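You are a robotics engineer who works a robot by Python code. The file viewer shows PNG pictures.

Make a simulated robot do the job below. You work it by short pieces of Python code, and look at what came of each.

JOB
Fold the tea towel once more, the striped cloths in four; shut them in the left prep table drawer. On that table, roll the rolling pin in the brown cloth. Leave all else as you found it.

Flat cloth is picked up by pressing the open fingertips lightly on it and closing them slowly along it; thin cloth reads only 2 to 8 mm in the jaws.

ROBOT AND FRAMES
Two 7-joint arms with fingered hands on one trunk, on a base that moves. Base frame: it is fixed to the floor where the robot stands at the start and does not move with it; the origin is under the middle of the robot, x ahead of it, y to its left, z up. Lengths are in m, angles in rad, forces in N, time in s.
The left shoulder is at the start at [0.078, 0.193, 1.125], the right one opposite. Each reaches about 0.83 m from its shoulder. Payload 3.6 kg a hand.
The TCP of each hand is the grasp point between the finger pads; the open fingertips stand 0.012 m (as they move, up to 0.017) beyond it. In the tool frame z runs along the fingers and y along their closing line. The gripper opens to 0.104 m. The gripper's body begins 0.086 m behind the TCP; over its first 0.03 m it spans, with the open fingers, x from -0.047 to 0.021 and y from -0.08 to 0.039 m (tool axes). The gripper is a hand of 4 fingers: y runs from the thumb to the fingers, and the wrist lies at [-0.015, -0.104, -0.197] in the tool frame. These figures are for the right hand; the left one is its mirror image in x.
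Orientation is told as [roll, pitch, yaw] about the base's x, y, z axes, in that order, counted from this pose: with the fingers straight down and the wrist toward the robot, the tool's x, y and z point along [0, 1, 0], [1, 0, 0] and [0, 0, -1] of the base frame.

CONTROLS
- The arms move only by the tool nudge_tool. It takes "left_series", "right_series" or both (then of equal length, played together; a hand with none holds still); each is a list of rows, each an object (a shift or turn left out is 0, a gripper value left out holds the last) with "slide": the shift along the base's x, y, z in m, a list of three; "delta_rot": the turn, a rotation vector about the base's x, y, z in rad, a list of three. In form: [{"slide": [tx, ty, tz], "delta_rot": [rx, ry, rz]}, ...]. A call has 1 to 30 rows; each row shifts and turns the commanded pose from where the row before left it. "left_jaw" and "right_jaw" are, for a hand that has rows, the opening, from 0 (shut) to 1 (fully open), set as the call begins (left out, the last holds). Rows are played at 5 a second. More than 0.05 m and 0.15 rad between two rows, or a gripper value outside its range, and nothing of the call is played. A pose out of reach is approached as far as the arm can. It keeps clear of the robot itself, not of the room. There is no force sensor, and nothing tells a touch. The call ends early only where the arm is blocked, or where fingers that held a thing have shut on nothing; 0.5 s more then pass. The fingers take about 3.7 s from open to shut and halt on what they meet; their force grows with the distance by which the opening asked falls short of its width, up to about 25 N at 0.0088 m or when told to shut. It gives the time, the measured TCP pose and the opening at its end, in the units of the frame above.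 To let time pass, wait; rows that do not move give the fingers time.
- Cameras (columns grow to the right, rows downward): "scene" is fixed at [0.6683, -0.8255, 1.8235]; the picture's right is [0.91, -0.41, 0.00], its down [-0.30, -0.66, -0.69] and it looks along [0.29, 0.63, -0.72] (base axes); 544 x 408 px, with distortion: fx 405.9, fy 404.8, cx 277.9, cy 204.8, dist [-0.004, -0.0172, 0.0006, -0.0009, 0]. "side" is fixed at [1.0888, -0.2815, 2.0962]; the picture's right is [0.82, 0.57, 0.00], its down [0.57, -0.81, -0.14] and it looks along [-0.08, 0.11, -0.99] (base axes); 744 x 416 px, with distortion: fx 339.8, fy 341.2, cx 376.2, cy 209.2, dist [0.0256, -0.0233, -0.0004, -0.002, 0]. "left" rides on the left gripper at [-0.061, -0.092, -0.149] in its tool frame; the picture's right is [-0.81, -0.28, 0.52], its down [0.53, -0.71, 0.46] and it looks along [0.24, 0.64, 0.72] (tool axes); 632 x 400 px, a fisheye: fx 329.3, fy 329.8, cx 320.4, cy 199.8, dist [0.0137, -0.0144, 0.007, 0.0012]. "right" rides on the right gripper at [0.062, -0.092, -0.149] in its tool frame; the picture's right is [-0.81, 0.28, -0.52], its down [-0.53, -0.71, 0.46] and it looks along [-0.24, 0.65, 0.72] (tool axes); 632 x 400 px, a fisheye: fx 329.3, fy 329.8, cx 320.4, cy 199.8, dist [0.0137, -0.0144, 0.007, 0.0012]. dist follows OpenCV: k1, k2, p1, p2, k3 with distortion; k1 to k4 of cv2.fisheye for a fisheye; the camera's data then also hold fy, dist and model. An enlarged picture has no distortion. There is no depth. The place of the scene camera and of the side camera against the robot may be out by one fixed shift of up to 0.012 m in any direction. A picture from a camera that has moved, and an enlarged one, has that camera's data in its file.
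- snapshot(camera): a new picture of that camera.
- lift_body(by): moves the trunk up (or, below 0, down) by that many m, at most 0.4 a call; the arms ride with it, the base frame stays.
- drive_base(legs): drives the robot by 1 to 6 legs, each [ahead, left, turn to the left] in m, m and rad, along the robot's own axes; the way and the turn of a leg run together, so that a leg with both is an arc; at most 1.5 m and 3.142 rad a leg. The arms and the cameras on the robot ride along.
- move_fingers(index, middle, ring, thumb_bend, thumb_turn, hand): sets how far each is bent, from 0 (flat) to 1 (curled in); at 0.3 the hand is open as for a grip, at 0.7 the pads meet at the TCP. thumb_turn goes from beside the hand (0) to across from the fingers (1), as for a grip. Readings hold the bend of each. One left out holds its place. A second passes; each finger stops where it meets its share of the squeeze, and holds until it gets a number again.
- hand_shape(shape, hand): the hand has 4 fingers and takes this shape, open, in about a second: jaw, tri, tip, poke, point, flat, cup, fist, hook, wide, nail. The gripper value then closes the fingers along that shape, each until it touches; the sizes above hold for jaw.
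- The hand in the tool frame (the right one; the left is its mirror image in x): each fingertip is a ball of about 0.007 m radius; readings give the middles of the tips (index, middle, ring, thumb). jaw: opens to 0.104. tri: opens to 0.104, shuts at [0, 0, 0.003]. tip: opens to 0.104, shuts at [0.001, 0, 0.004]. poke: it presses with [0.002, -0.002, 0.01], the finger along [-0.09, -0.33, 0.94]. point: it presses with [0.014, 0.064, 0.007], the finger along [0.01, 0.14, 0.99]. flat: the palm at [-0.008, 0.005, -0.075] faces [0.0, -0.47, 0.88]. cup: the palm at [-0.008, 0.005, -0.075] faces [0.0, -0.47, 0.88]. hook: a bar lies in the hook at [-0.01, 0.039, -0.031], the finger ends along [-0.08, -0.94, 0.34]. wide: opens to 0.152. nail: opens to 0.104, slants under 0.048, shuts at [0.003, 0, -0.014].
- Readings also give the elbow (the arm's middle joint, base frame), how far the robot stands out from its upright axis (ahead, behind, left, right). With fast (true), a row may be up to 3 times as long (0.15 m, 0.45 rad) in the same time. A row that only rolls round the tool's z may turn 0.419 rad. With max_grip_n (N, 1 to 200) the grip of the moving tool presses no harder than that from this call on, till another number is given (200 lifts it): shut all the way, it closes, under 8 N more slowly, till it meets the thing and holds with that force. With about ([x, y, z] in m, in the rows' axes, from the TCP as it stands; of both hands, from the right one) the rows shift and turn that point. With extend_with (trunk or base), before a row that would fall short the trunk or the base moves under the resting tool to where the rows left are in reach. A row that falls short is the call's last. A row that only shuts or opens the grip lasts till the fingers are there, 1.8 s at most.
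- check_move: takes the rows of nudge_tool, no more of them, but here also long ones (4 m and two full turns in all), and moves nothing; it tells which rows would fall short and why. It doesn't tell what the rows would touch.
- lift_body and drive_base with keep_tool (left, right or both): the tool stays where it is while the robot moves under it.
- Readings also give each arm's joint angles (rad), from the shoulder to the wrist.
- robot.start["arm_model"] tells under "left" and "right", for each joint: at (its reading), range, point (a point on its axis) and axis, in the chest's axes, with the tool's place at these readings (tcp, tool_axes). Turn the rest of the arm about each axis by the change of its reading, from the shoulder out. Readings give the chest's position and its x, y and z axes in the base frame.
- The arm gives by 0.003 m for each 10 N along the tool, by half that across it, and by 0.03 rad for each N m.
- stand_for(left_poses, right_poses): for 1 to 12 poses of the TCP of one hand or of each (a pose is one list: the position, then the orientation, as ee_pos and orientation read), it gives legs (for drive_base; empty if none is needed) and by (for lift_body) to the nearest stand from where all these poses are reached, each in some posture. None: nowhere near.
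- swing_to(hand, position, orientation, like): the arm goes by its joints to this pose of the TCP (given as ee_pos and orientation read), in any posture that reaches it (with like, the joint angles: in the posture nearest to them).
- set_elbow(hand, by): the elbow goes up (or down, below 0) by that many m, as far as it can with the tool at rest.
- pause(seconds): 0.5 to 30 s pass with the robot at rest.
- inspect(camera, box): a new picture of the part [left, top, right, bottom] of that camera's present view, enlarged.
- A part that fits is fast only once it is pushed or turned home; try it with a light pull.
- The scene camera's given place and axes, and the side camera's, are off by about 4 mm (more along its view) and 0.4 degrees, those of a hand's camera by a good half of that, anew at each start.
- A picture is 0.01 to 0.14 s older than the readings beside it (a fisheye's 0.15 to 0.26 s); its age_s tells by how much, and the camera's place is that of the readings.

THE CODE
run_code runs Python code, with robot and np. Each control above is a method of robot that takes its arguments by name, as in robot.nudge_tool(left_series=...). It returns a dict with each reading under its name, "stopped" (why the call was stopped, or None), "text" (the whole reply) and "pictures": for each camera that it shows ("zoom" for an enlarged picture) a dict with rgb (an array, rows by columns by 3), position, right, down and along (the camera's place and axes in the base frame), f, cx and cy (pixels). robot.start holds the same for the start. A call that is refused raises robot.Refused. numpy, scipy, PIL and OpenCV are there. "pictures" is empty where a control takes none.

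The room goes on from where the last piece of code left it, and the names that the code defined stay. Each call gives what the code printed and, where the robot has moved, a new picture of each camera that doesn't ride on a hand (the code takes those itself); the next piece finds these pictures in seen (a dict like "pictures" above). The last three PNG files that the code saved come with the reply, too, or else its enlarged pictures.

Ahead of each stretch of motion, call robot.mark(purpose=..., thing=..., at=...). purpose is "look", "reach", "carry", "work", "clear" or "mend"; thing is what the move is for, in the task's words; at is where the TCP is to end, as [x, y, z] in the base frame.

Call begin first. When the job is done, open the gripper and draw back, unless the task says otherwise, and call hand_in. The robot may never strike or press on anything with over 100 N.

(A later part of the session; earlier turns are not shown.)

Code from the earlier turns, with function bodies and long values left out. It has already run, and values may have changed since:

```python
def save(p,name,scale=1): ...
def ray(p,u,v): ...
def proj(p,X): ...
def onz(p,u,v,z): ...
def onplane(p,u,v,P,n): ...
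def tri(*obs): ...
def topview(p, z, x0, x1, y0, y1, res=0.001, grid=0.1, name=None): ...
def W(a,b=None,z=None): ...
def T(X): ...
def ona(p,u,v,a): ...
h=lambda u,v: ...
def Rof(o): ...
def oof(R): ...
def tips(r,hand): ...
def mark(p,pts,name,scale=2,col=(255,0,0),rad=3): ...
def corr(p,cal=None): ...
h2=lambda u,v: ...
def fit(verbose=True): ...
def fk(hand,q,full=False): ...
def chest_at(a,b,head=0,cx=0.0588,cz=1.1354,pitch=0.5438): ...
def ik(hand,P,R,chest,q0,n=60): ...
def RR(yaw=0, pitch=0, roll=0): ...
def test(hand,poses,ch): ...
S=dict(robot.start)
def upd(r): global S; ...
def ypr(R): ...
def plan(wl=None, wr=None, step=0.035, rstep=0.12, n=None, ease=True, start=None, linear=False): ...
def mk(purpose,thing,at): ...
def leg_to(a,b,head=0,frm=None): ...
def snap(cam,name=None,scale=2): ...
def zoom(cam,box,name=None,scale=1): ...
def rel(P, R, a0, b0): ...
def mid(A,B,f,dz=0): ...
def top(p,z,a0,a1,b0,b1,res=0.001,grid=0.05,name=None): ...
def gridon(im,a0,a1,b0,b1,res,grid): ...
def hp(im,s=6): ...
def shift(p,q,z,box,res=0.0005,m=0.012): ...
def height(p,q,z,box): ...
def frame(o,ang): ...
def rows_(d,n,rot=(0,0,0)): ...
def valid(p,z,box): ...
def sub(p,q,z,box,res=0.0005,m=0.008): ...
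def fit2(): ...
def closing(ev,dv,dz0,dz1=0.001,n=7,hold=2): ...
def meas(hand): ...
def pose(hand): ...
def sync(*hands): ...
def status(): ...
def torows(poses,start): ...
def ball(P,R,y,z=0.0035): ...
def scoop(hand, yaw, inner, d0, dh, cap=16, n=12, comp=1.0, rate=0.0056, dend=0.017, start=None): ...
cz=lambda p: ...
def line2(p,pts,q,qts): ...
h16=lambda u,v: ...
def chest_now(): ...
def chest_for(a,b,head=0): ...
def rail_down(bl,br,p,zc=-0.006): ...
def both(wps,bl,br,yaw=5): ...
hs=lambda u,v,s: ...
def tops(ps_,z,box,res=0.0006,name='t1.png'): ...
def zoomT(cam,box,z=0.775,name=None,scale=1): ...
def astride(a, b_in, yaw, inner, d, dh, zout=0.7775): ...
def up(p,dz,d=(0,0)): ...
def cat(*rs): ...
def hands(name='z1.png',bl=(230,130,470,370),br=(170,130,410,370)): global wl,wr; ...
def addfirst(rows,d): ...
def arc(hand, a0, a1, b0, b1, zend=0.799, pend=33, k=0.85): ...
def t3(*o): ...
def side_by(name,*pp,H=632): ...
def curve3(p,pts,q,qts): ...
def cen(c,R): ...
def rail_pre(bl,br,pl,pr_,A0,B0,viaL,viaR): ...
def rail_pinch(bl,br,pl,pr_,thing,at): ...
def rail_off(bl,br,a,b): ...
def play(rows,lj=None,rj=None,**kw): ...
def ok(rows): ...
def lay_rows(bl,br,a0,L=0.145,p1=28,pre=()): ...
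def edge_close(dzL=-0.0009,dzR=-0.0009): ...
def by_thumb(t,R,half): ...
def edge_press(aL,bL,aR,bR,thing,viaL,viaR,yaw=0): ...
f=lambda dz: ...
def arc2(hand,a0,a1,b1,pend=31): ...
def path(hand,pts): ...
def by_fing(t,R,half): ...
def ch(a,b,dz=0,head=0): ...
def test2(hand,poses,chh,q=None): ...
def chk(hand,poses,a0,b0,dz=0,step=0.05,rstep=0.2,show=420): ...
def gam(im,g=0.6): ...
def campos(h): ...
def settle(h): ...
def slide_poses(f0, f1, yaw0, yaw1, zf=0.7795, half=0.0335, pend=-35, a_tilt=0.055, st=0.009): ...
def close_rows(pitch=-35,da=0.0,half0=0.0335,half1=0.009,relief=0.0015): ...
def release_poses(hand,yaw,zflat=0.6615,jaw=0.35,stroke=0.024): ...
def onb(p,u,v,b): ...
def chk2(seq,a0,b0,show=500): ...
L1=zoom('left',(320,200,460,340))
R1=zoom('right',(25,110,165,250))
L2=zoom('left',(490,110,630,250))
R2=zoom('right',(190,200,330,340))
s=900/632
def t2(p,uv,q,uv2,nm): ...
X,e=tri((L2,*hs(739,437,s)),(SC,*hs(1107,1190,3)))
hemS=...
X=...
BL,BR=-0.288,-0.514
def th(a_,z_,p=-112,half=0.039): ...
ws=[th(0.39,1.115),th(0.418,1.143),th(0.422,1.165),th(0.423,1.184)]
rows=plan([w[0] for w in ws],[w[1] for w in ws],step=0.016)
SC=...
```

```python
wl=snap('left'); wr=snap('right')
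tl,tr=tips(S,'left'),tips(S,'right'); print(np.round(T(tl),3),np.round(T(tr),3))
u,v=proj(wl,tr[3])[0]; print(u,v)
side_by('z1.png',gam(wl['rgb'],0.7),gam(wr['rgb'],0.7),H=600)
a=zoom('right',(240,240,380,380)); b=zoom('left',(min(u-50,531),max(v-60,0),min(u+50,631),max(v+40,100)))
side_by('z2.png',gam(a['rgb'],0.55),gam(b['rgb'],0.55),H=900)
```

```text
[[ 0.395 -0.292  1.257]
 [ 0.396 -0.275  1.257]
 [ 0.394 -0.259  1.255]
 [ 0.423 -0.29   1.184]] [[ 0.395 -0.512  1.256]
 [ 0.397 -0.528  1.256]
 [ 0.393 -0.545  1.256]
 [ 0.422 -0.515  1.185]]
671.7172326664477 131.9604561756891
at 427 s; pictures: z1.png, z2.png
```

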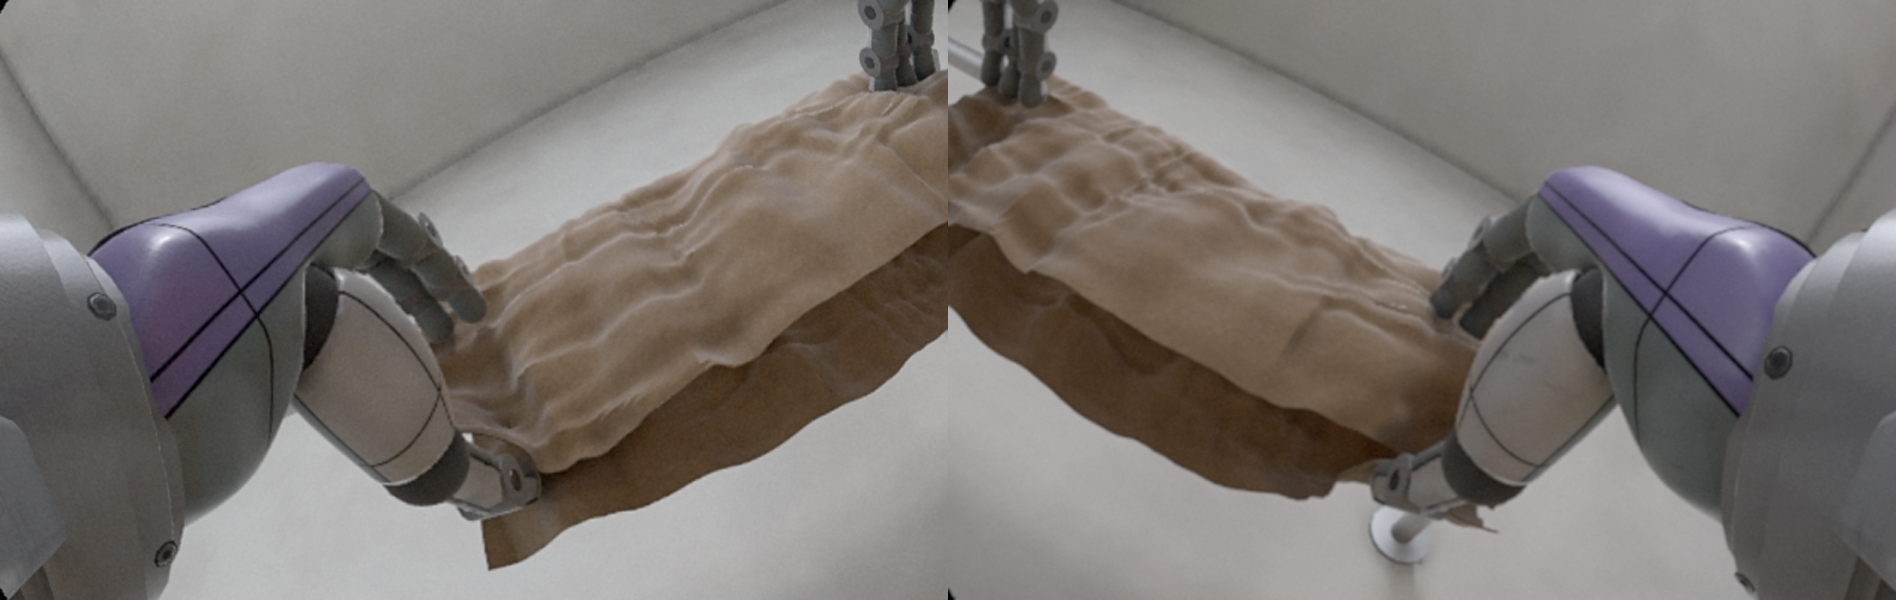

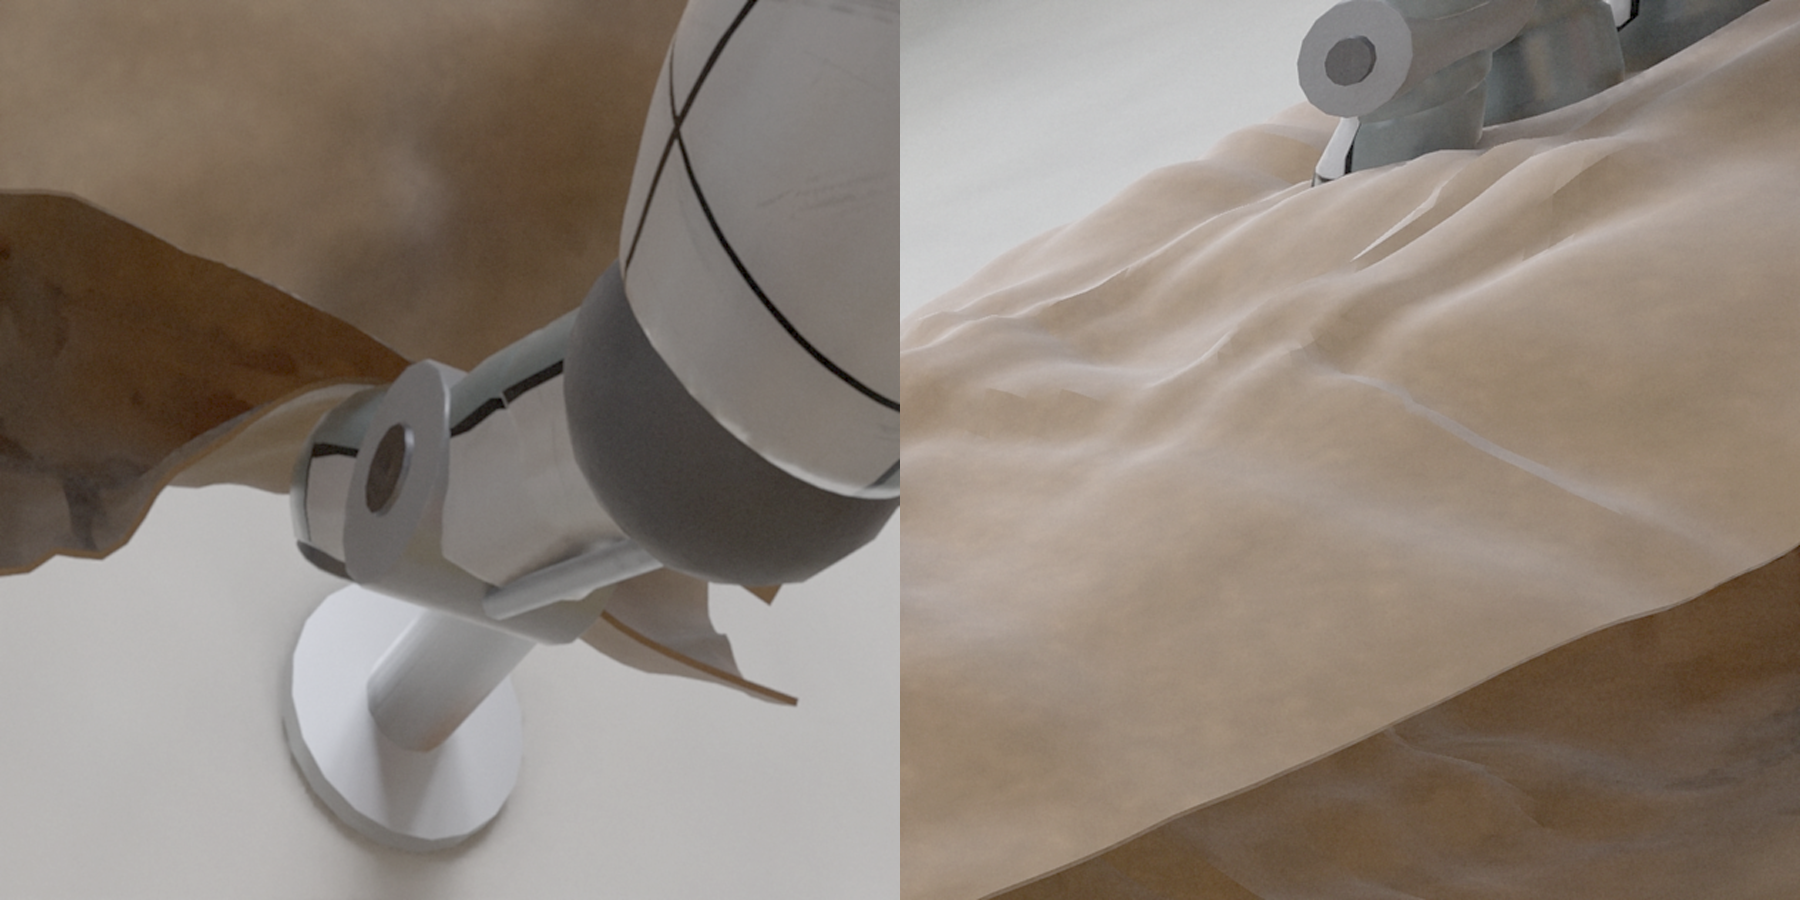

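```python
def thr(a_,b_,z_,p=-112,half=0.039): return by_thumb((a_,b_,z_),RR(6,p),half)
wR=[thr(0.417,-0.513,1.16),thr(0.407,-0.506,1.145),thr(0.409,-0.499,1.152),thr(0.411,-0.499,1.17),thr(0.413,-0.499,1.183)]
rows=plan(None,wR,step=0.009)
mk('mend','brown cloth',wR[-1][0])
r=play(rows); status()
a=zoom('right',(220,220,400,400)); b=zoom('left',(250,220,430,400))
side_by('z2.png',gam(b['rgb'],0.55),gam(a['rgb'],0.55),H=900); SC=zoom('scene',(440,215,540,300)); save(SC,'z3.png',2)
```

```text
left [ 0.4059 -0.2872  1.2194] [ 173.5  -68.1 -179.6] dev mm [ 0.2 -1.   0.4] w 0.062 q [ 1.34  0.37 -0.76  1.51 -1.91 -0.83  2.32] tips y [39, 39, 38, -39]
right [ 0.3961 -0.5017  1.2185] [-174.2  -68.1 -179.6] dev mm [ 0.4 -0.9  0.5] w 0.0605 q [ 1.08 -0.02 -0.1   1.58  0.07  0.44 -0.03] tips y [38, 38, 40, -38]
base [-0.2608 -0.3774] -0.003 chest z 1.169 t 430.2
at 431 s; pictures: scene, side, z2.png, z3.png
```

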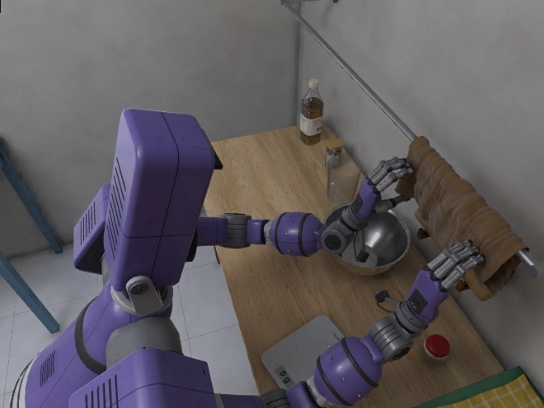

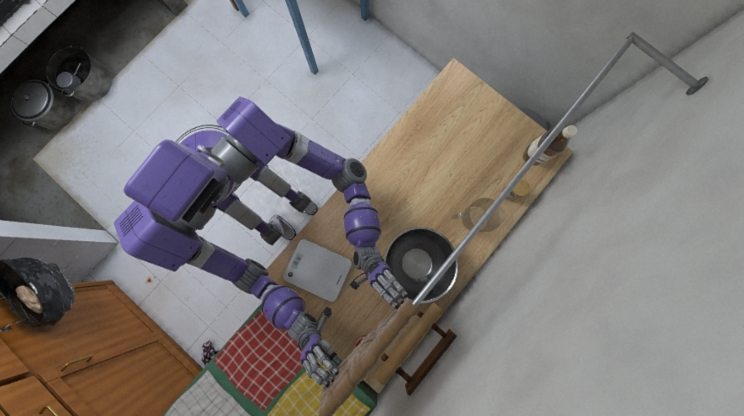

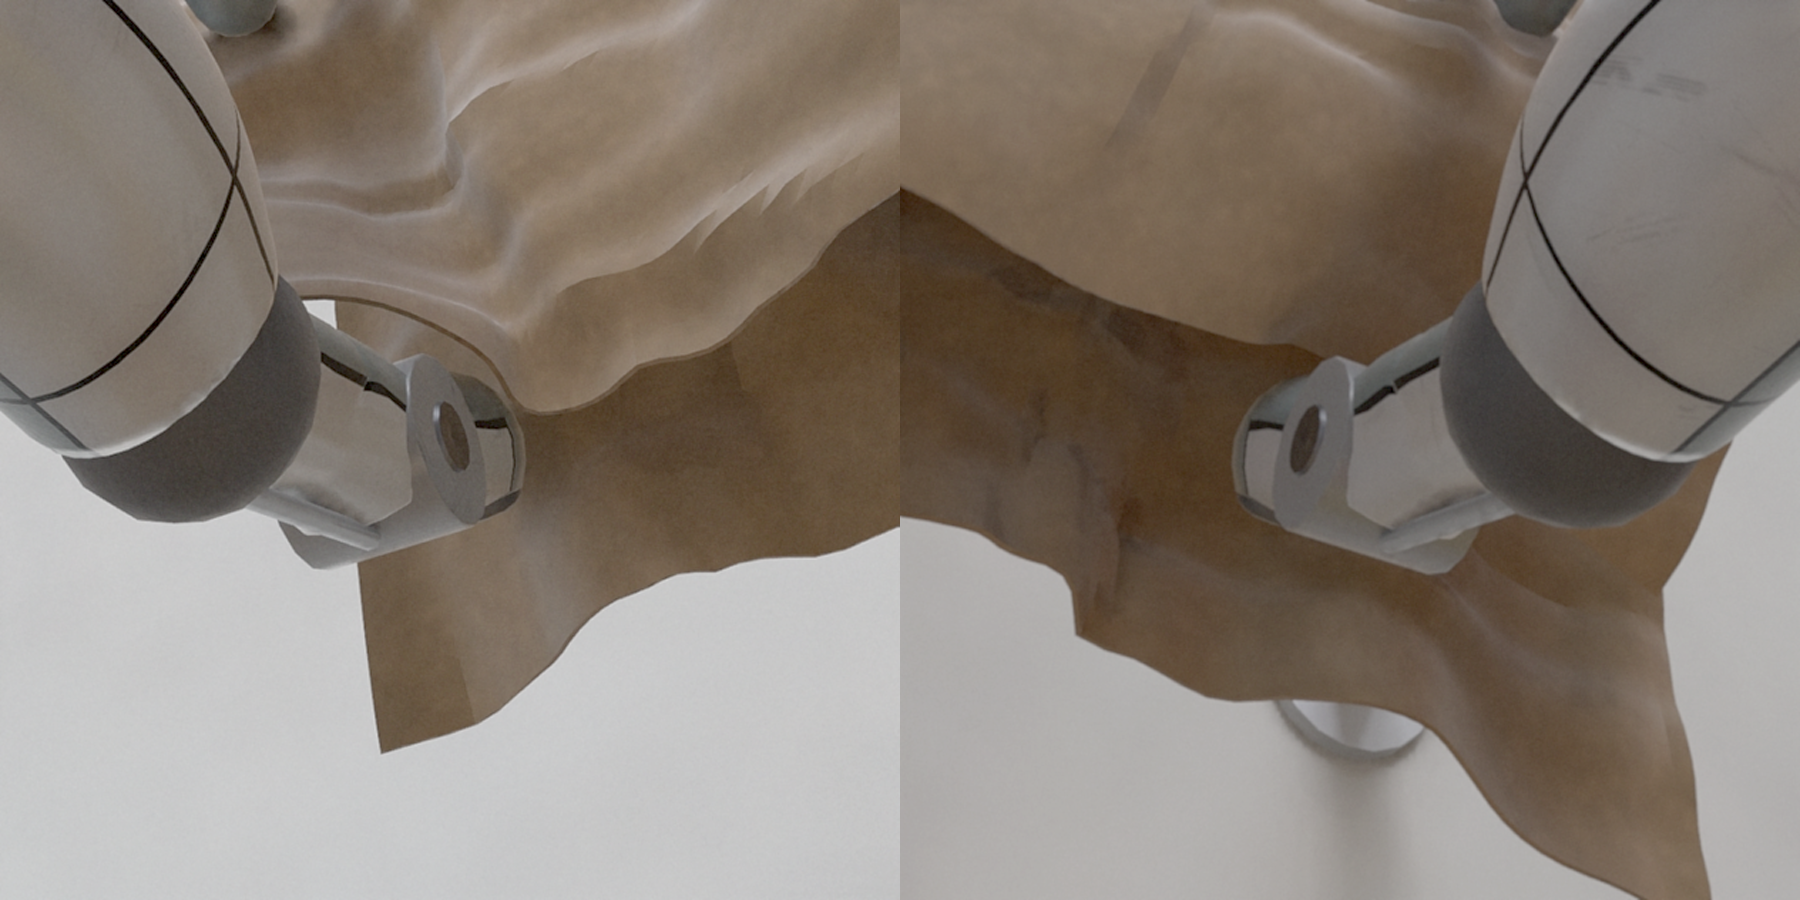

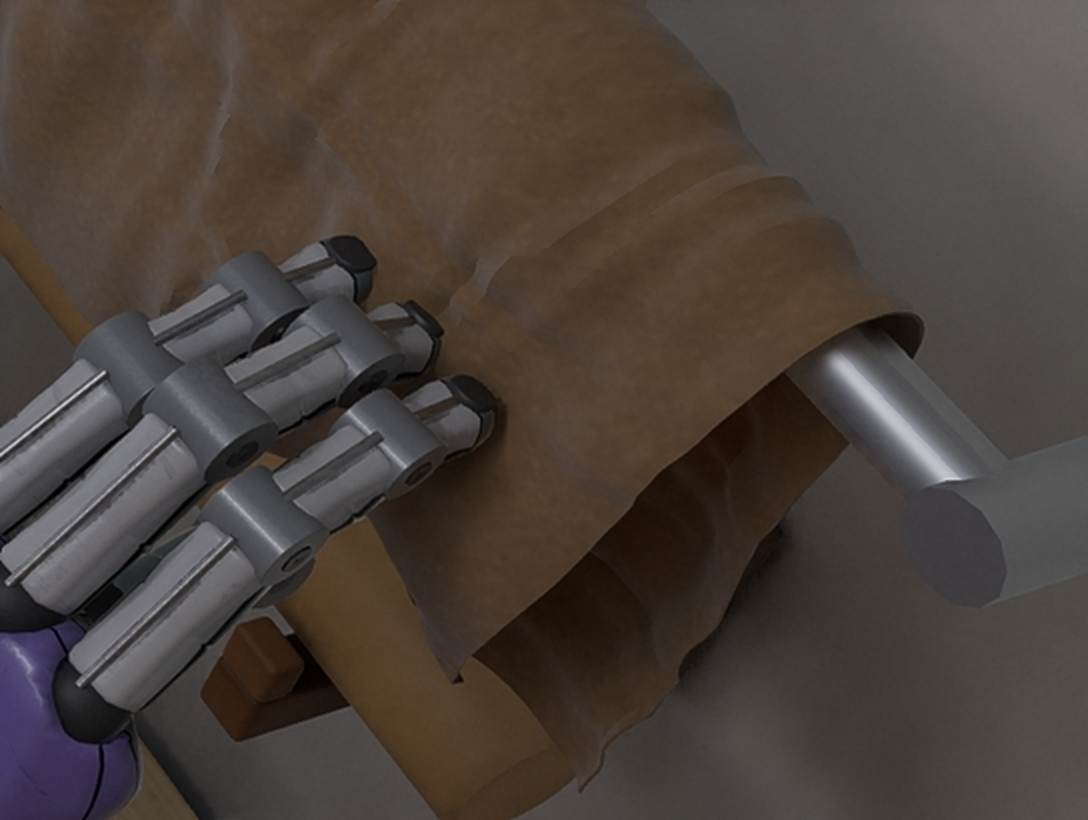

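```python
BR=-0.499
PL,PR=[],[]
for k in range(1,14):
    half=max(0.008,0.039-0.0028*(k+0.5)); f=min(1,k/7)
    PL.append(by_thumb((0.423+0.002*f,BL,1.184+0.019*f),RR(-6,-112),half)); PR.append(by_thumb((0.413+0.009*f,BR,1.183+0.020*f),RR(6,-112),half))
rows={'left':torows(PL,pose('left')),'right':torows(PR,pose('right'))}
mk('reach','brown cloth',PL[-1][0])
r=play(rows,lj=0,rj=0,max_grip_n=200); status()
a=zoom('right',(200,170,400,370)); b=zoom('left',(240,170,440,370))
side_by('z2.png',gam(b['rgb'],0.6),gam(a['rgb'],0.6),H=900); SC=zoom('scene',(390,150,530,300)); save(SC,'z3.png',2)
```

```text
left [ 0.4194 -0.2878  1.2096] [ 173.5  -68.1 -179.7] dev mm [ 0.1 -0.4  0.3] w 0.0 q [ 1.36  0.36 -0.79  1.42 -1.95 -0.86  2.38] tips y [2, 2, 0, -7]
right [ 0.4164 -0.5003  1.21  ] [-174.2  -68.1 -179.5] dev mm [ 0.1 -0.7  0.7] w 0.0 q [ 1.13 -0.02 -0.1   1.46  0.06  0.52 -0.02] tips y [3, 0, -1, -7]
base [-0.2608 -0.3774] -0.003 chest z 1.1689 t 433.6
at 434 s; pictures: scene, side, z2.png, z3.png
```

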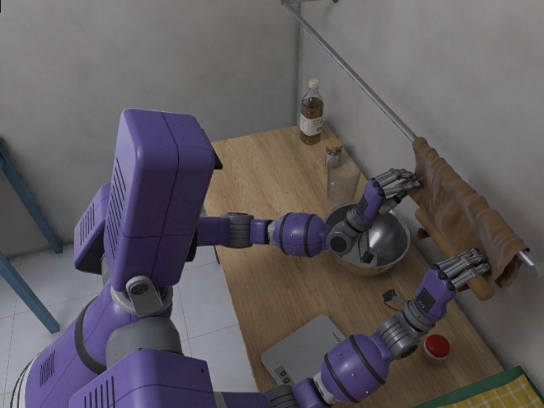

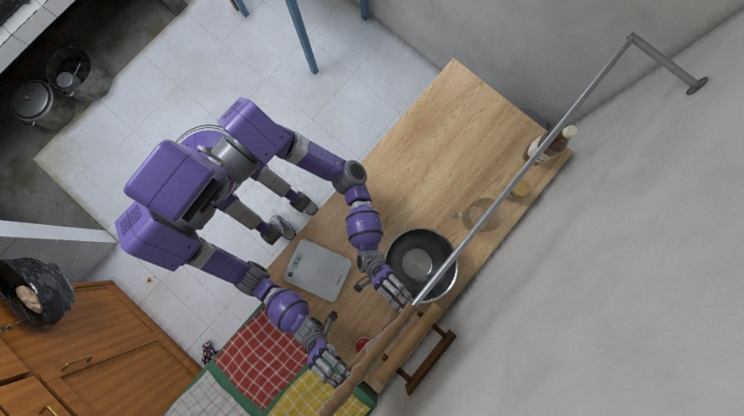

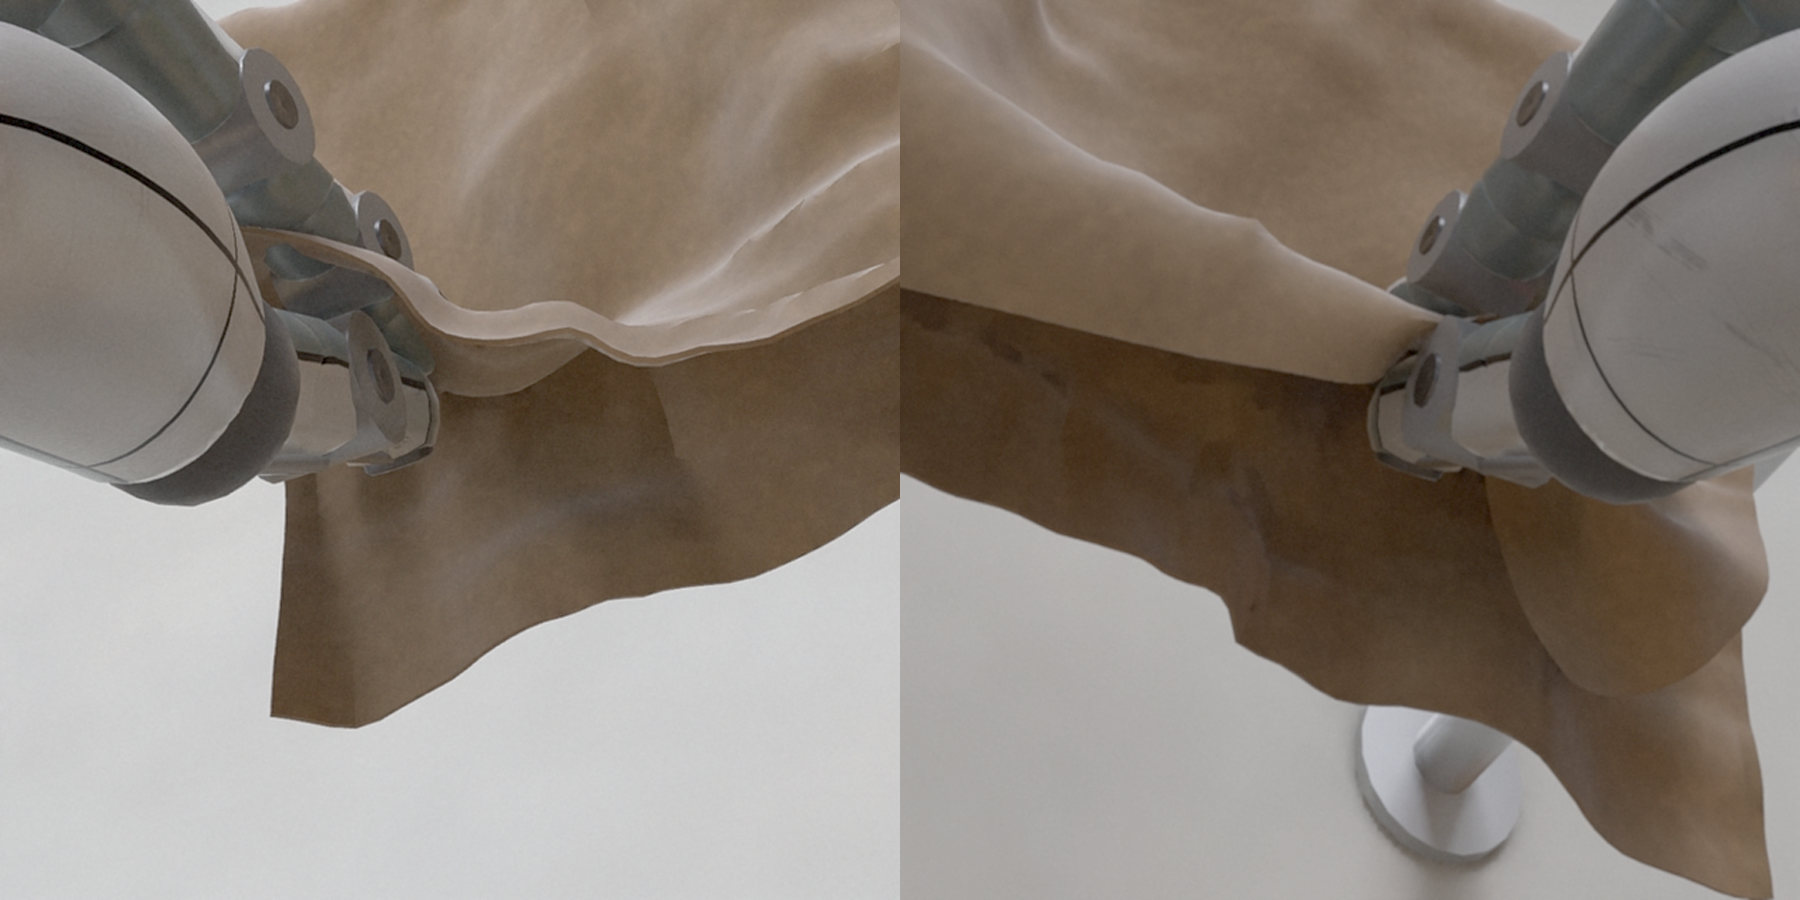

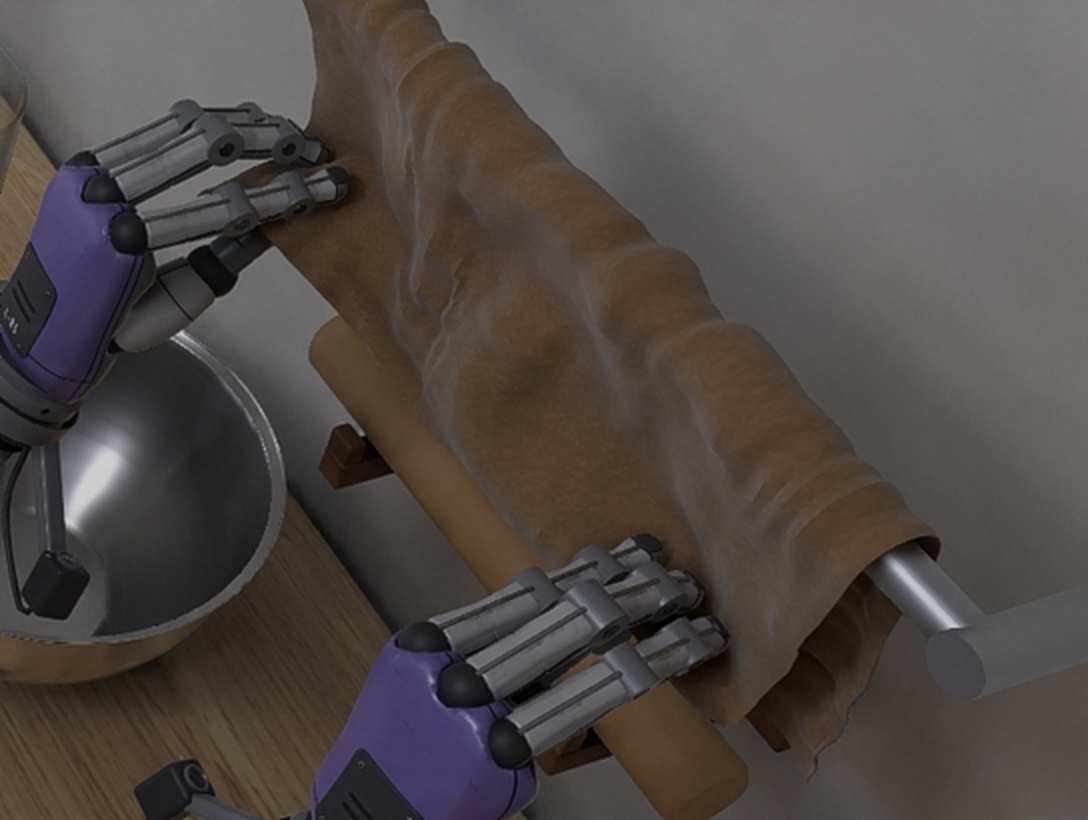

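```python
mk('carry','brown cloth',(0.0,0.42,0.80))
L_,R_=both([(0.385,1.215,-110),(0.335,1.25,-104),(0.31,1.30,-98)],BL,BR-0.001,6)
rows=plan(L_,R_,step=0.018)
if ok(rows):
    r=play(rows); status()
    a=zoom('right',(170,140,430,400)); b=zoom('left',(210,140,470,400))
    side_by('z2.png',gam(b['rgb'],0.6),gam(a['rgb'],0.6),H=900); SC=zoom('scene',(350,120,540,310)); save(SC,'z3.png',2)
```

```text
left [ 0.3096 -0.2888  1.2998] [173.9 -82.  179.8] dev mm [-0.4 -0.8 -0.2] w 0.0 q [ 1.31  0.45 -0.6   2.16 -0.82 -0.75  1.18] tips y [2, 2, 0, -4]
right [ 0.3097 -0.5004  1.3003] [-171.9  -81.9  178. ] dev mm [-0.3 -0.4  0.3] w 0.0 q [ 1.08 -0.01 -0.12  2.19 -0.13 -0.41  0.16] tips y [2, 1, -1, -6]
base [-0.2608 -0.3774] -0.003 chest z 1.1683 t 436.9
at 437 s; pictures: scene, side, z2.png, z3.png
```

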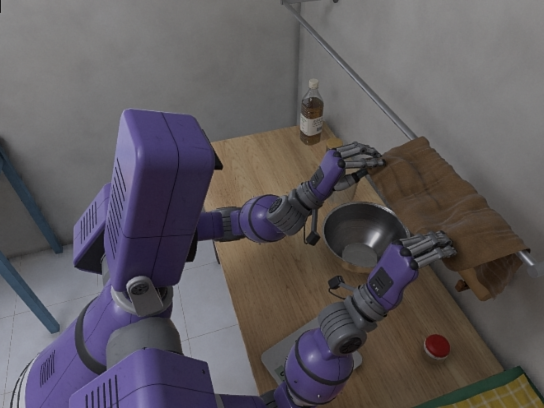

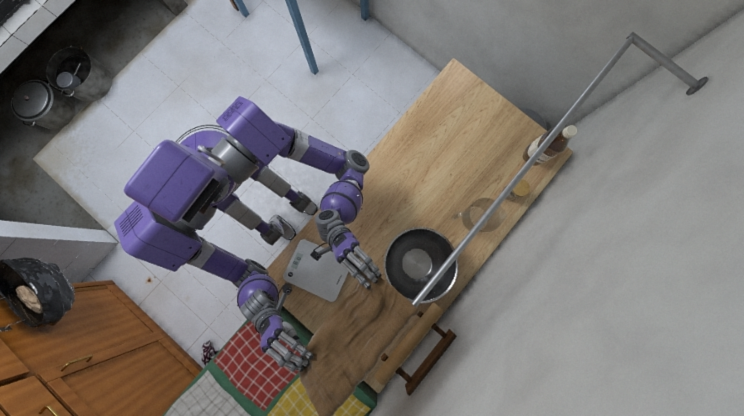

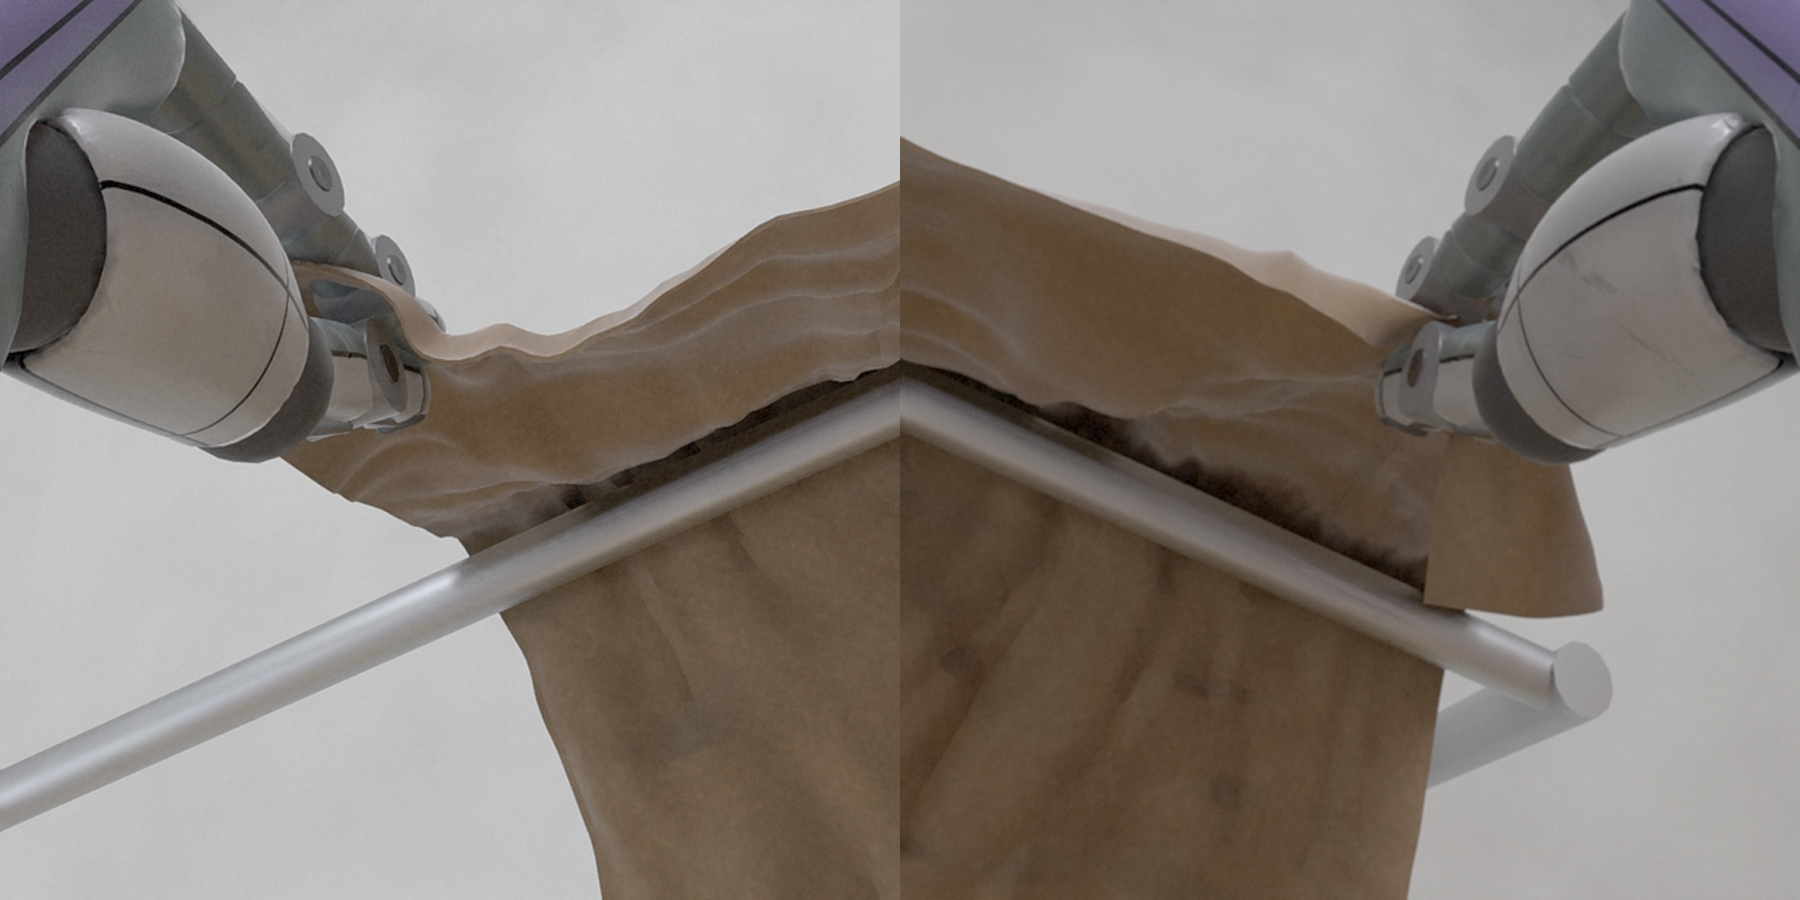

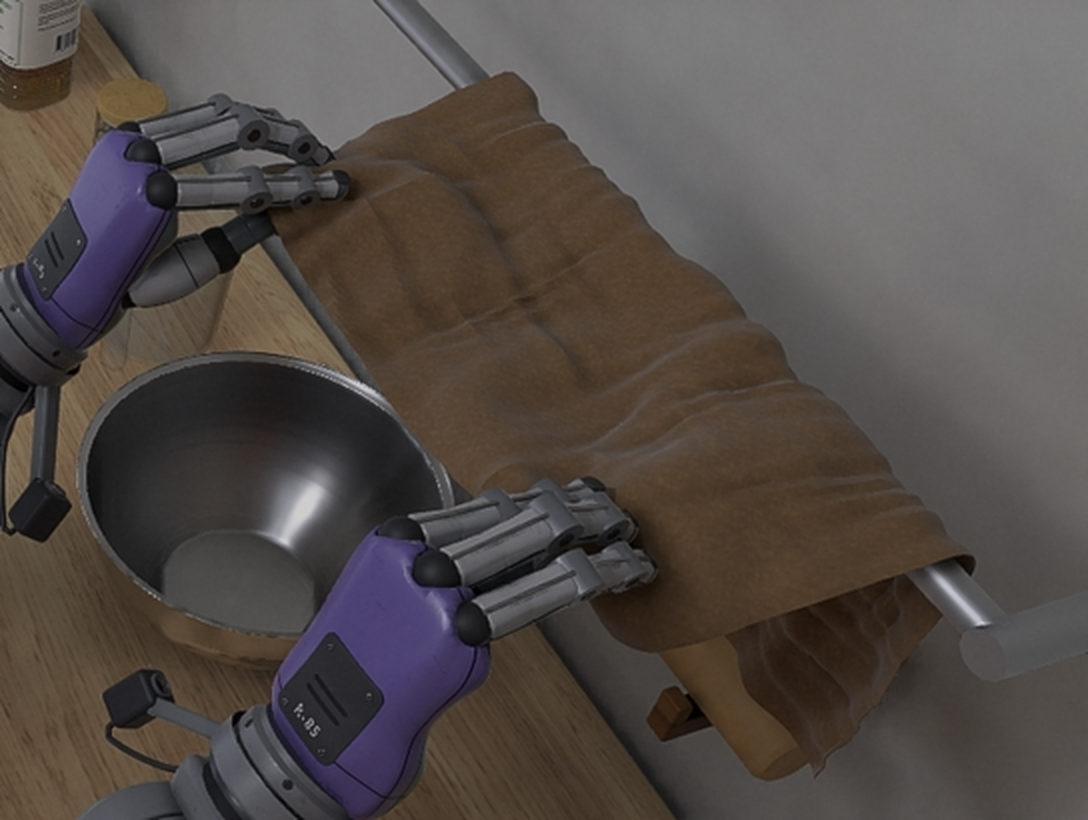

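```python
BR=-0.5
L_,R_=both([(0.305,1.40,-90),(0.30,1.49,-85),(0.285,1.555,-82),(0.255,1.575,-79),(0.235,1.53,-74)],BL,BR,6)
rows=plan(L_,R_,step=0.022)
if ok(rows):
    r=play(rows); status()
    wl=snap('left'); wr=snap('right'); side_by('z1.png',gam(wl['rgb'],0.8),gam(wr['rgb'],0.8),H=600)
```

```text
left [ 0.2352 -0.2887  1.5301] [ -6.1 -74.   -0.1] dev mm [ 0.2 -0.7  0.1] w 0.0 q [ 2.31  0.35 -0.54  1.91  0.31 -1.55  0.64] tips y [3, 4, 0, -4]
right [ 0.2354 -0.501   1.5305] [  6.4 -74.1  -0.5] dev mm [ 0.4 -1.   0.5] w 0.0 q [ 2.21  0.26 -0.32  1.93  0.25 -1.58  0.42] tips y [2, 2, -1, -6]
base [-0.2608 -0.3774] -0.003 chest z 1.1685 t 441.4
at 442 s; pictures: scene, side, z1.png
```

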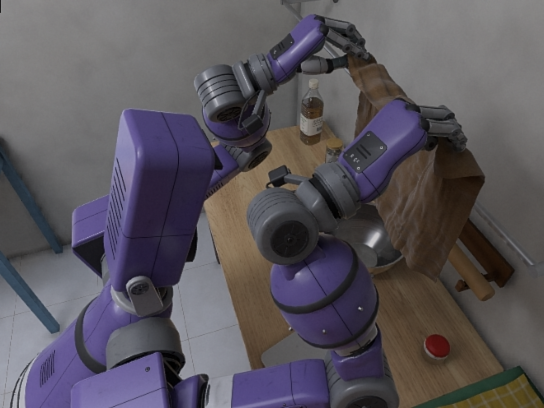

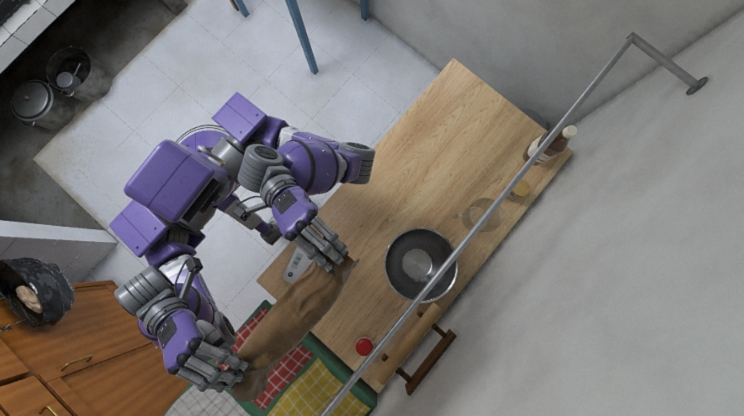

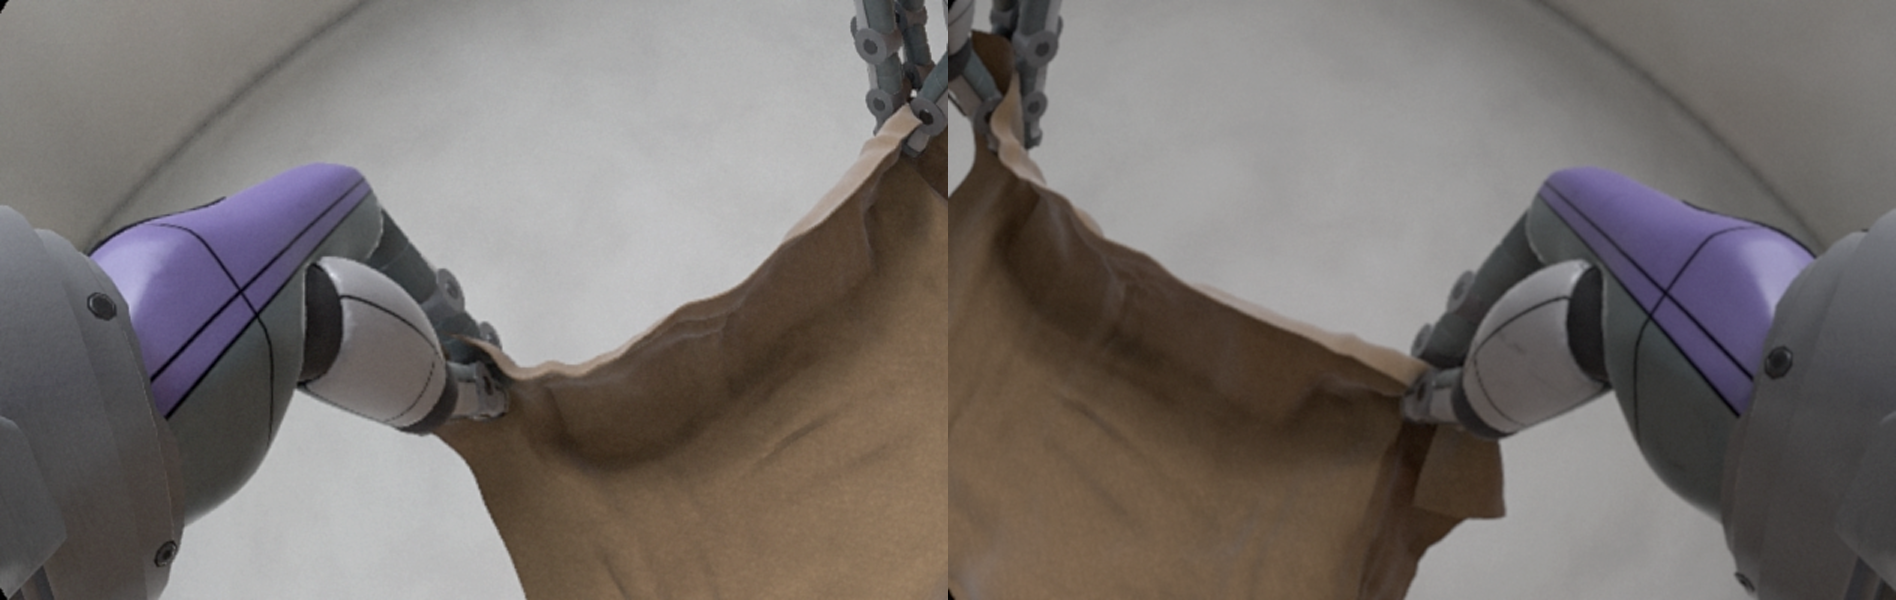

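```python
L_,R_=both([(0.245,1.42,-66),(0.275,1.29,-54)],BL,BR,6)
rows=plan(L_,R_,step=0.035)
if ok(rows):
    r=play(rows); status()
    if not r['stopped']:
        r=upd(robot.drive_base(legs=[leg_to(-0.39,0.334)])); sync(); status()
    wl=snap('left'); wr=snap('right'); side_by('z1.png',gam(wl['rgb'],0.8),gam(wr['rgb'],0.8),H=600)
    zs=zoom('scene',(170,0,370,200),'z2.png',2)
```

```text
left [ 0.2751 -0.2887  1.29  ] [ -6.  -53.8  -0.2] dev mm [ 0.1 -0.7  0. ] w 0.0 q [ 1.83  0.49 -0.61  2.27  0.31 -1.68  0.79] tips y [4, 4, 0, -3]
right [ 0.2746 -0.5007  1.2905] [  6.2 -54.1  -0.3] dev mm [-0.4 -0.7  0.5] w 0.0 q [ 1.66  0.36 -0.34  2.3   0.26 -1.71  0.51] tips y [3, 2, -1, -6]
base [-0.2608 -0.3774] -0.003 chest z 1.1682 t 446.4
left [0.1404 0.4331 1.29  ] [ -6.  -53.8  -0.2] dev mm [0. 0. 0.] w 0.0 q [ 1.83  0.49 -0.61  2.27  0.31 -1.68  0.79] tips y [4, 4, 0, -3]
right [0.1403 0.2205 1.2906] [  6.2 -54.1  -0.3] dev mm [0. 0. 0.] w 0.0 q [ 1.67  0.36 -0.34  2.3   0.26 -1.71  0.51] tips y [3, 2, -1, -6]
base [-0.4031  0.3423] 0.002 chest z 1.1682 t 453.3
at 453 s; pictures: scene, side, z1.png, z2.png
```

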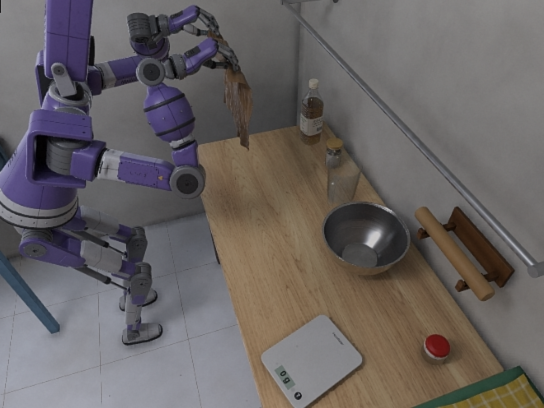

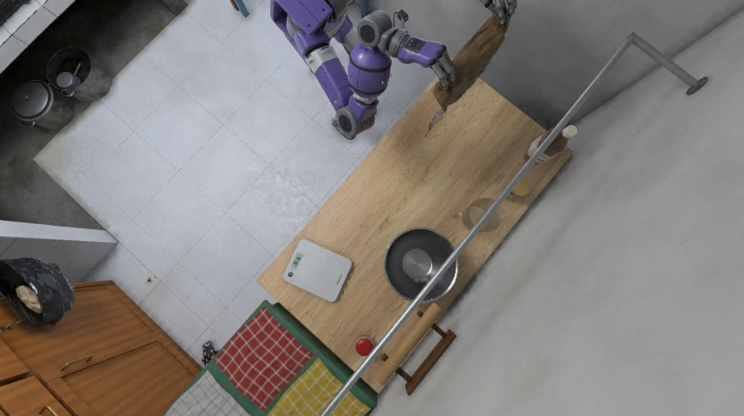

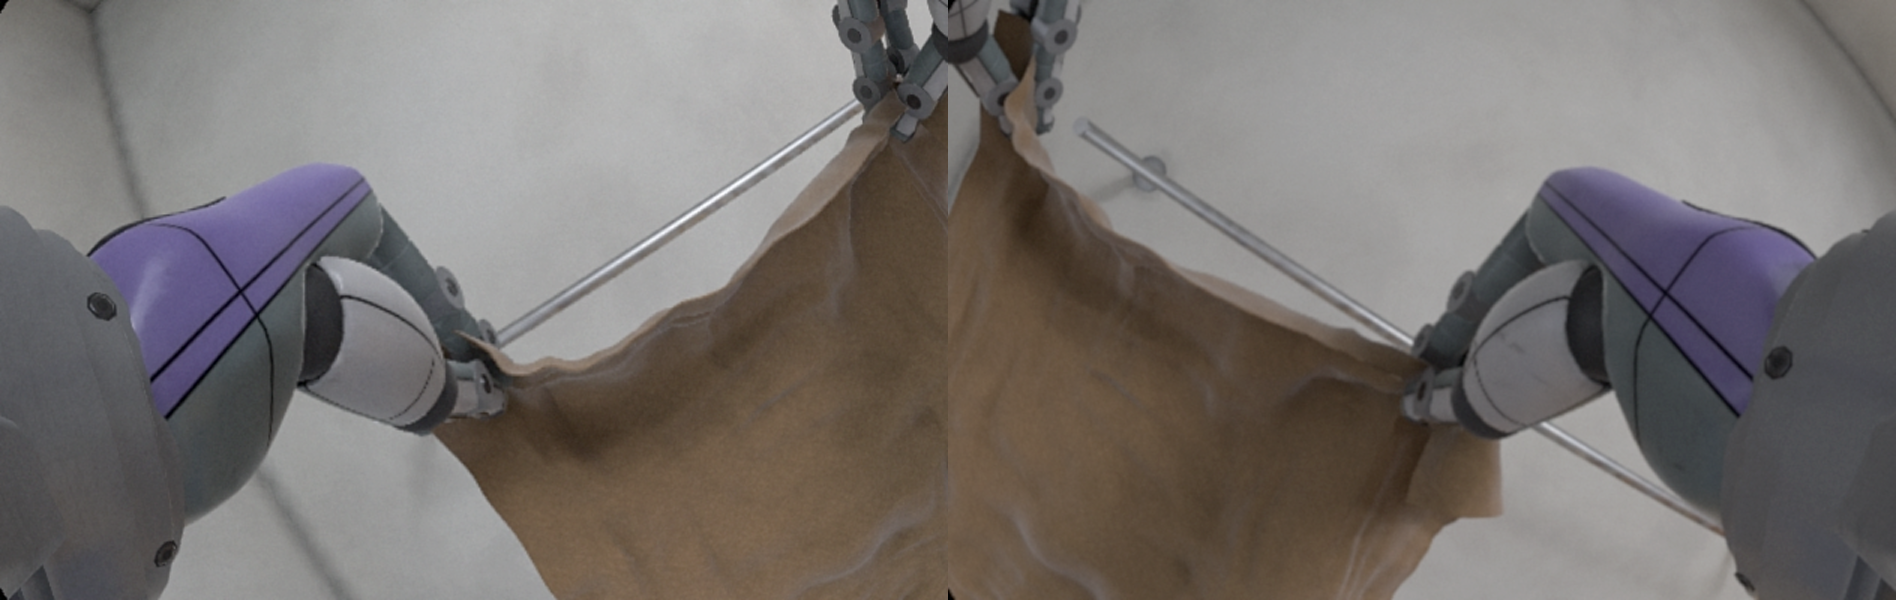

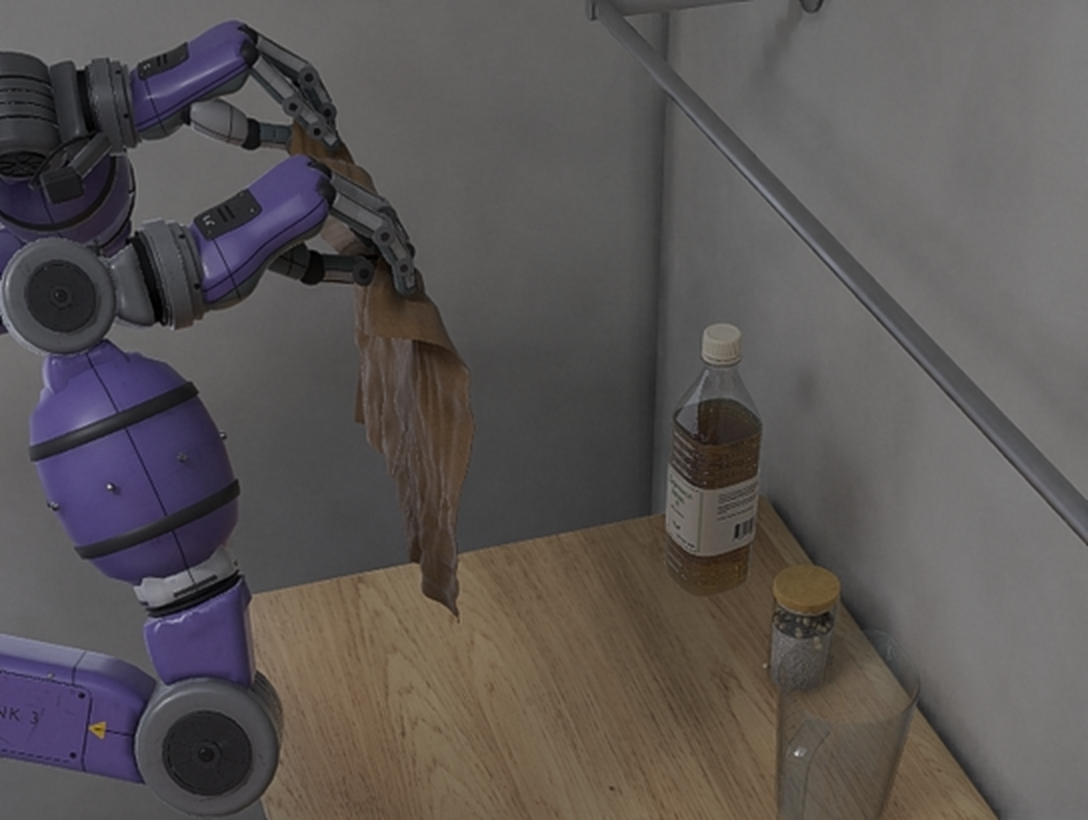

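```python
BL,BR=0.428,0.2155
ps=snap('scene'); pd=snap('side'); X,e=tri((zs,*h2(458,620)),(pd,425,136)); print('low corner',T(X),e)
d=both([(0.22,1.21,-45),(0.292,1.115,-36),(0.297,1.085,-35)],BL,BR,6)
r1=plan(*d,step=0.03,ease=False)
w=both([(0.283,1.058,-35),(0.245,1.025,-35),(0.19,0.975,-35),(0.12,0.91,-35),(0.05,0.845,-35),(0.005,0.805,-35),(-0.02,0.79,-35)],BL,BR,6)
r2=plan(*w,step=0.02,start={'left':(np.array(d[0][-1][0]),d[0][-1][1]),'right':(np.array(d[1][-1][0]),d[1][-1][1])})
rows=cat(r1,r2); print(len(rows['left']))
if ok(rows):
    mk('carry','brown cloth',(-0.02,BL,0.79))
    r=play(rows); status()
    zs=zoomT('scene',(-0.08,0.33,0.13,0.5),0.775); zd=zoomT('side',(-0.08,0.33,0.13,0.5),0.775); side_by('z2.png',zs,zd,H=600)
    hands('z1.png',bl=(200,130,470,400),br=(170,130,440,400))
    tops([zs,zd],0.773,(-0.08,0.34,0.12,0.52),0.0006,'t1.png')
```

```text
low corner [0.1539 0.1599 1.0339] [0.0024, 0.0024]
35
left [-0.02    0.4292  0.7893] [ -6.2 -35.2  -0.1] dev mm [-0.   1.2 -0.7] w 0.0 q [ 0.44  0.75 -1.06  2.3  -0.93 -1.11  1.39] tips y [4, 4, 0, -3]
right [-0.0199  0.2167  0.7898] [  6.1 -35.3  -0. ] dev mm [ 0.1  1.2 -0.2] w 0.0 q [-0.08  0.42 -0.37  2.33 -0.74 -0.58  0.92] tips y [3, 2, -1, -6]
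base [-0.4031  0.3424] 0.002 chest z 1.1677 t 461.4
at 461 s; pictures: scene, side, z2.png, z1.png, t1.png
```

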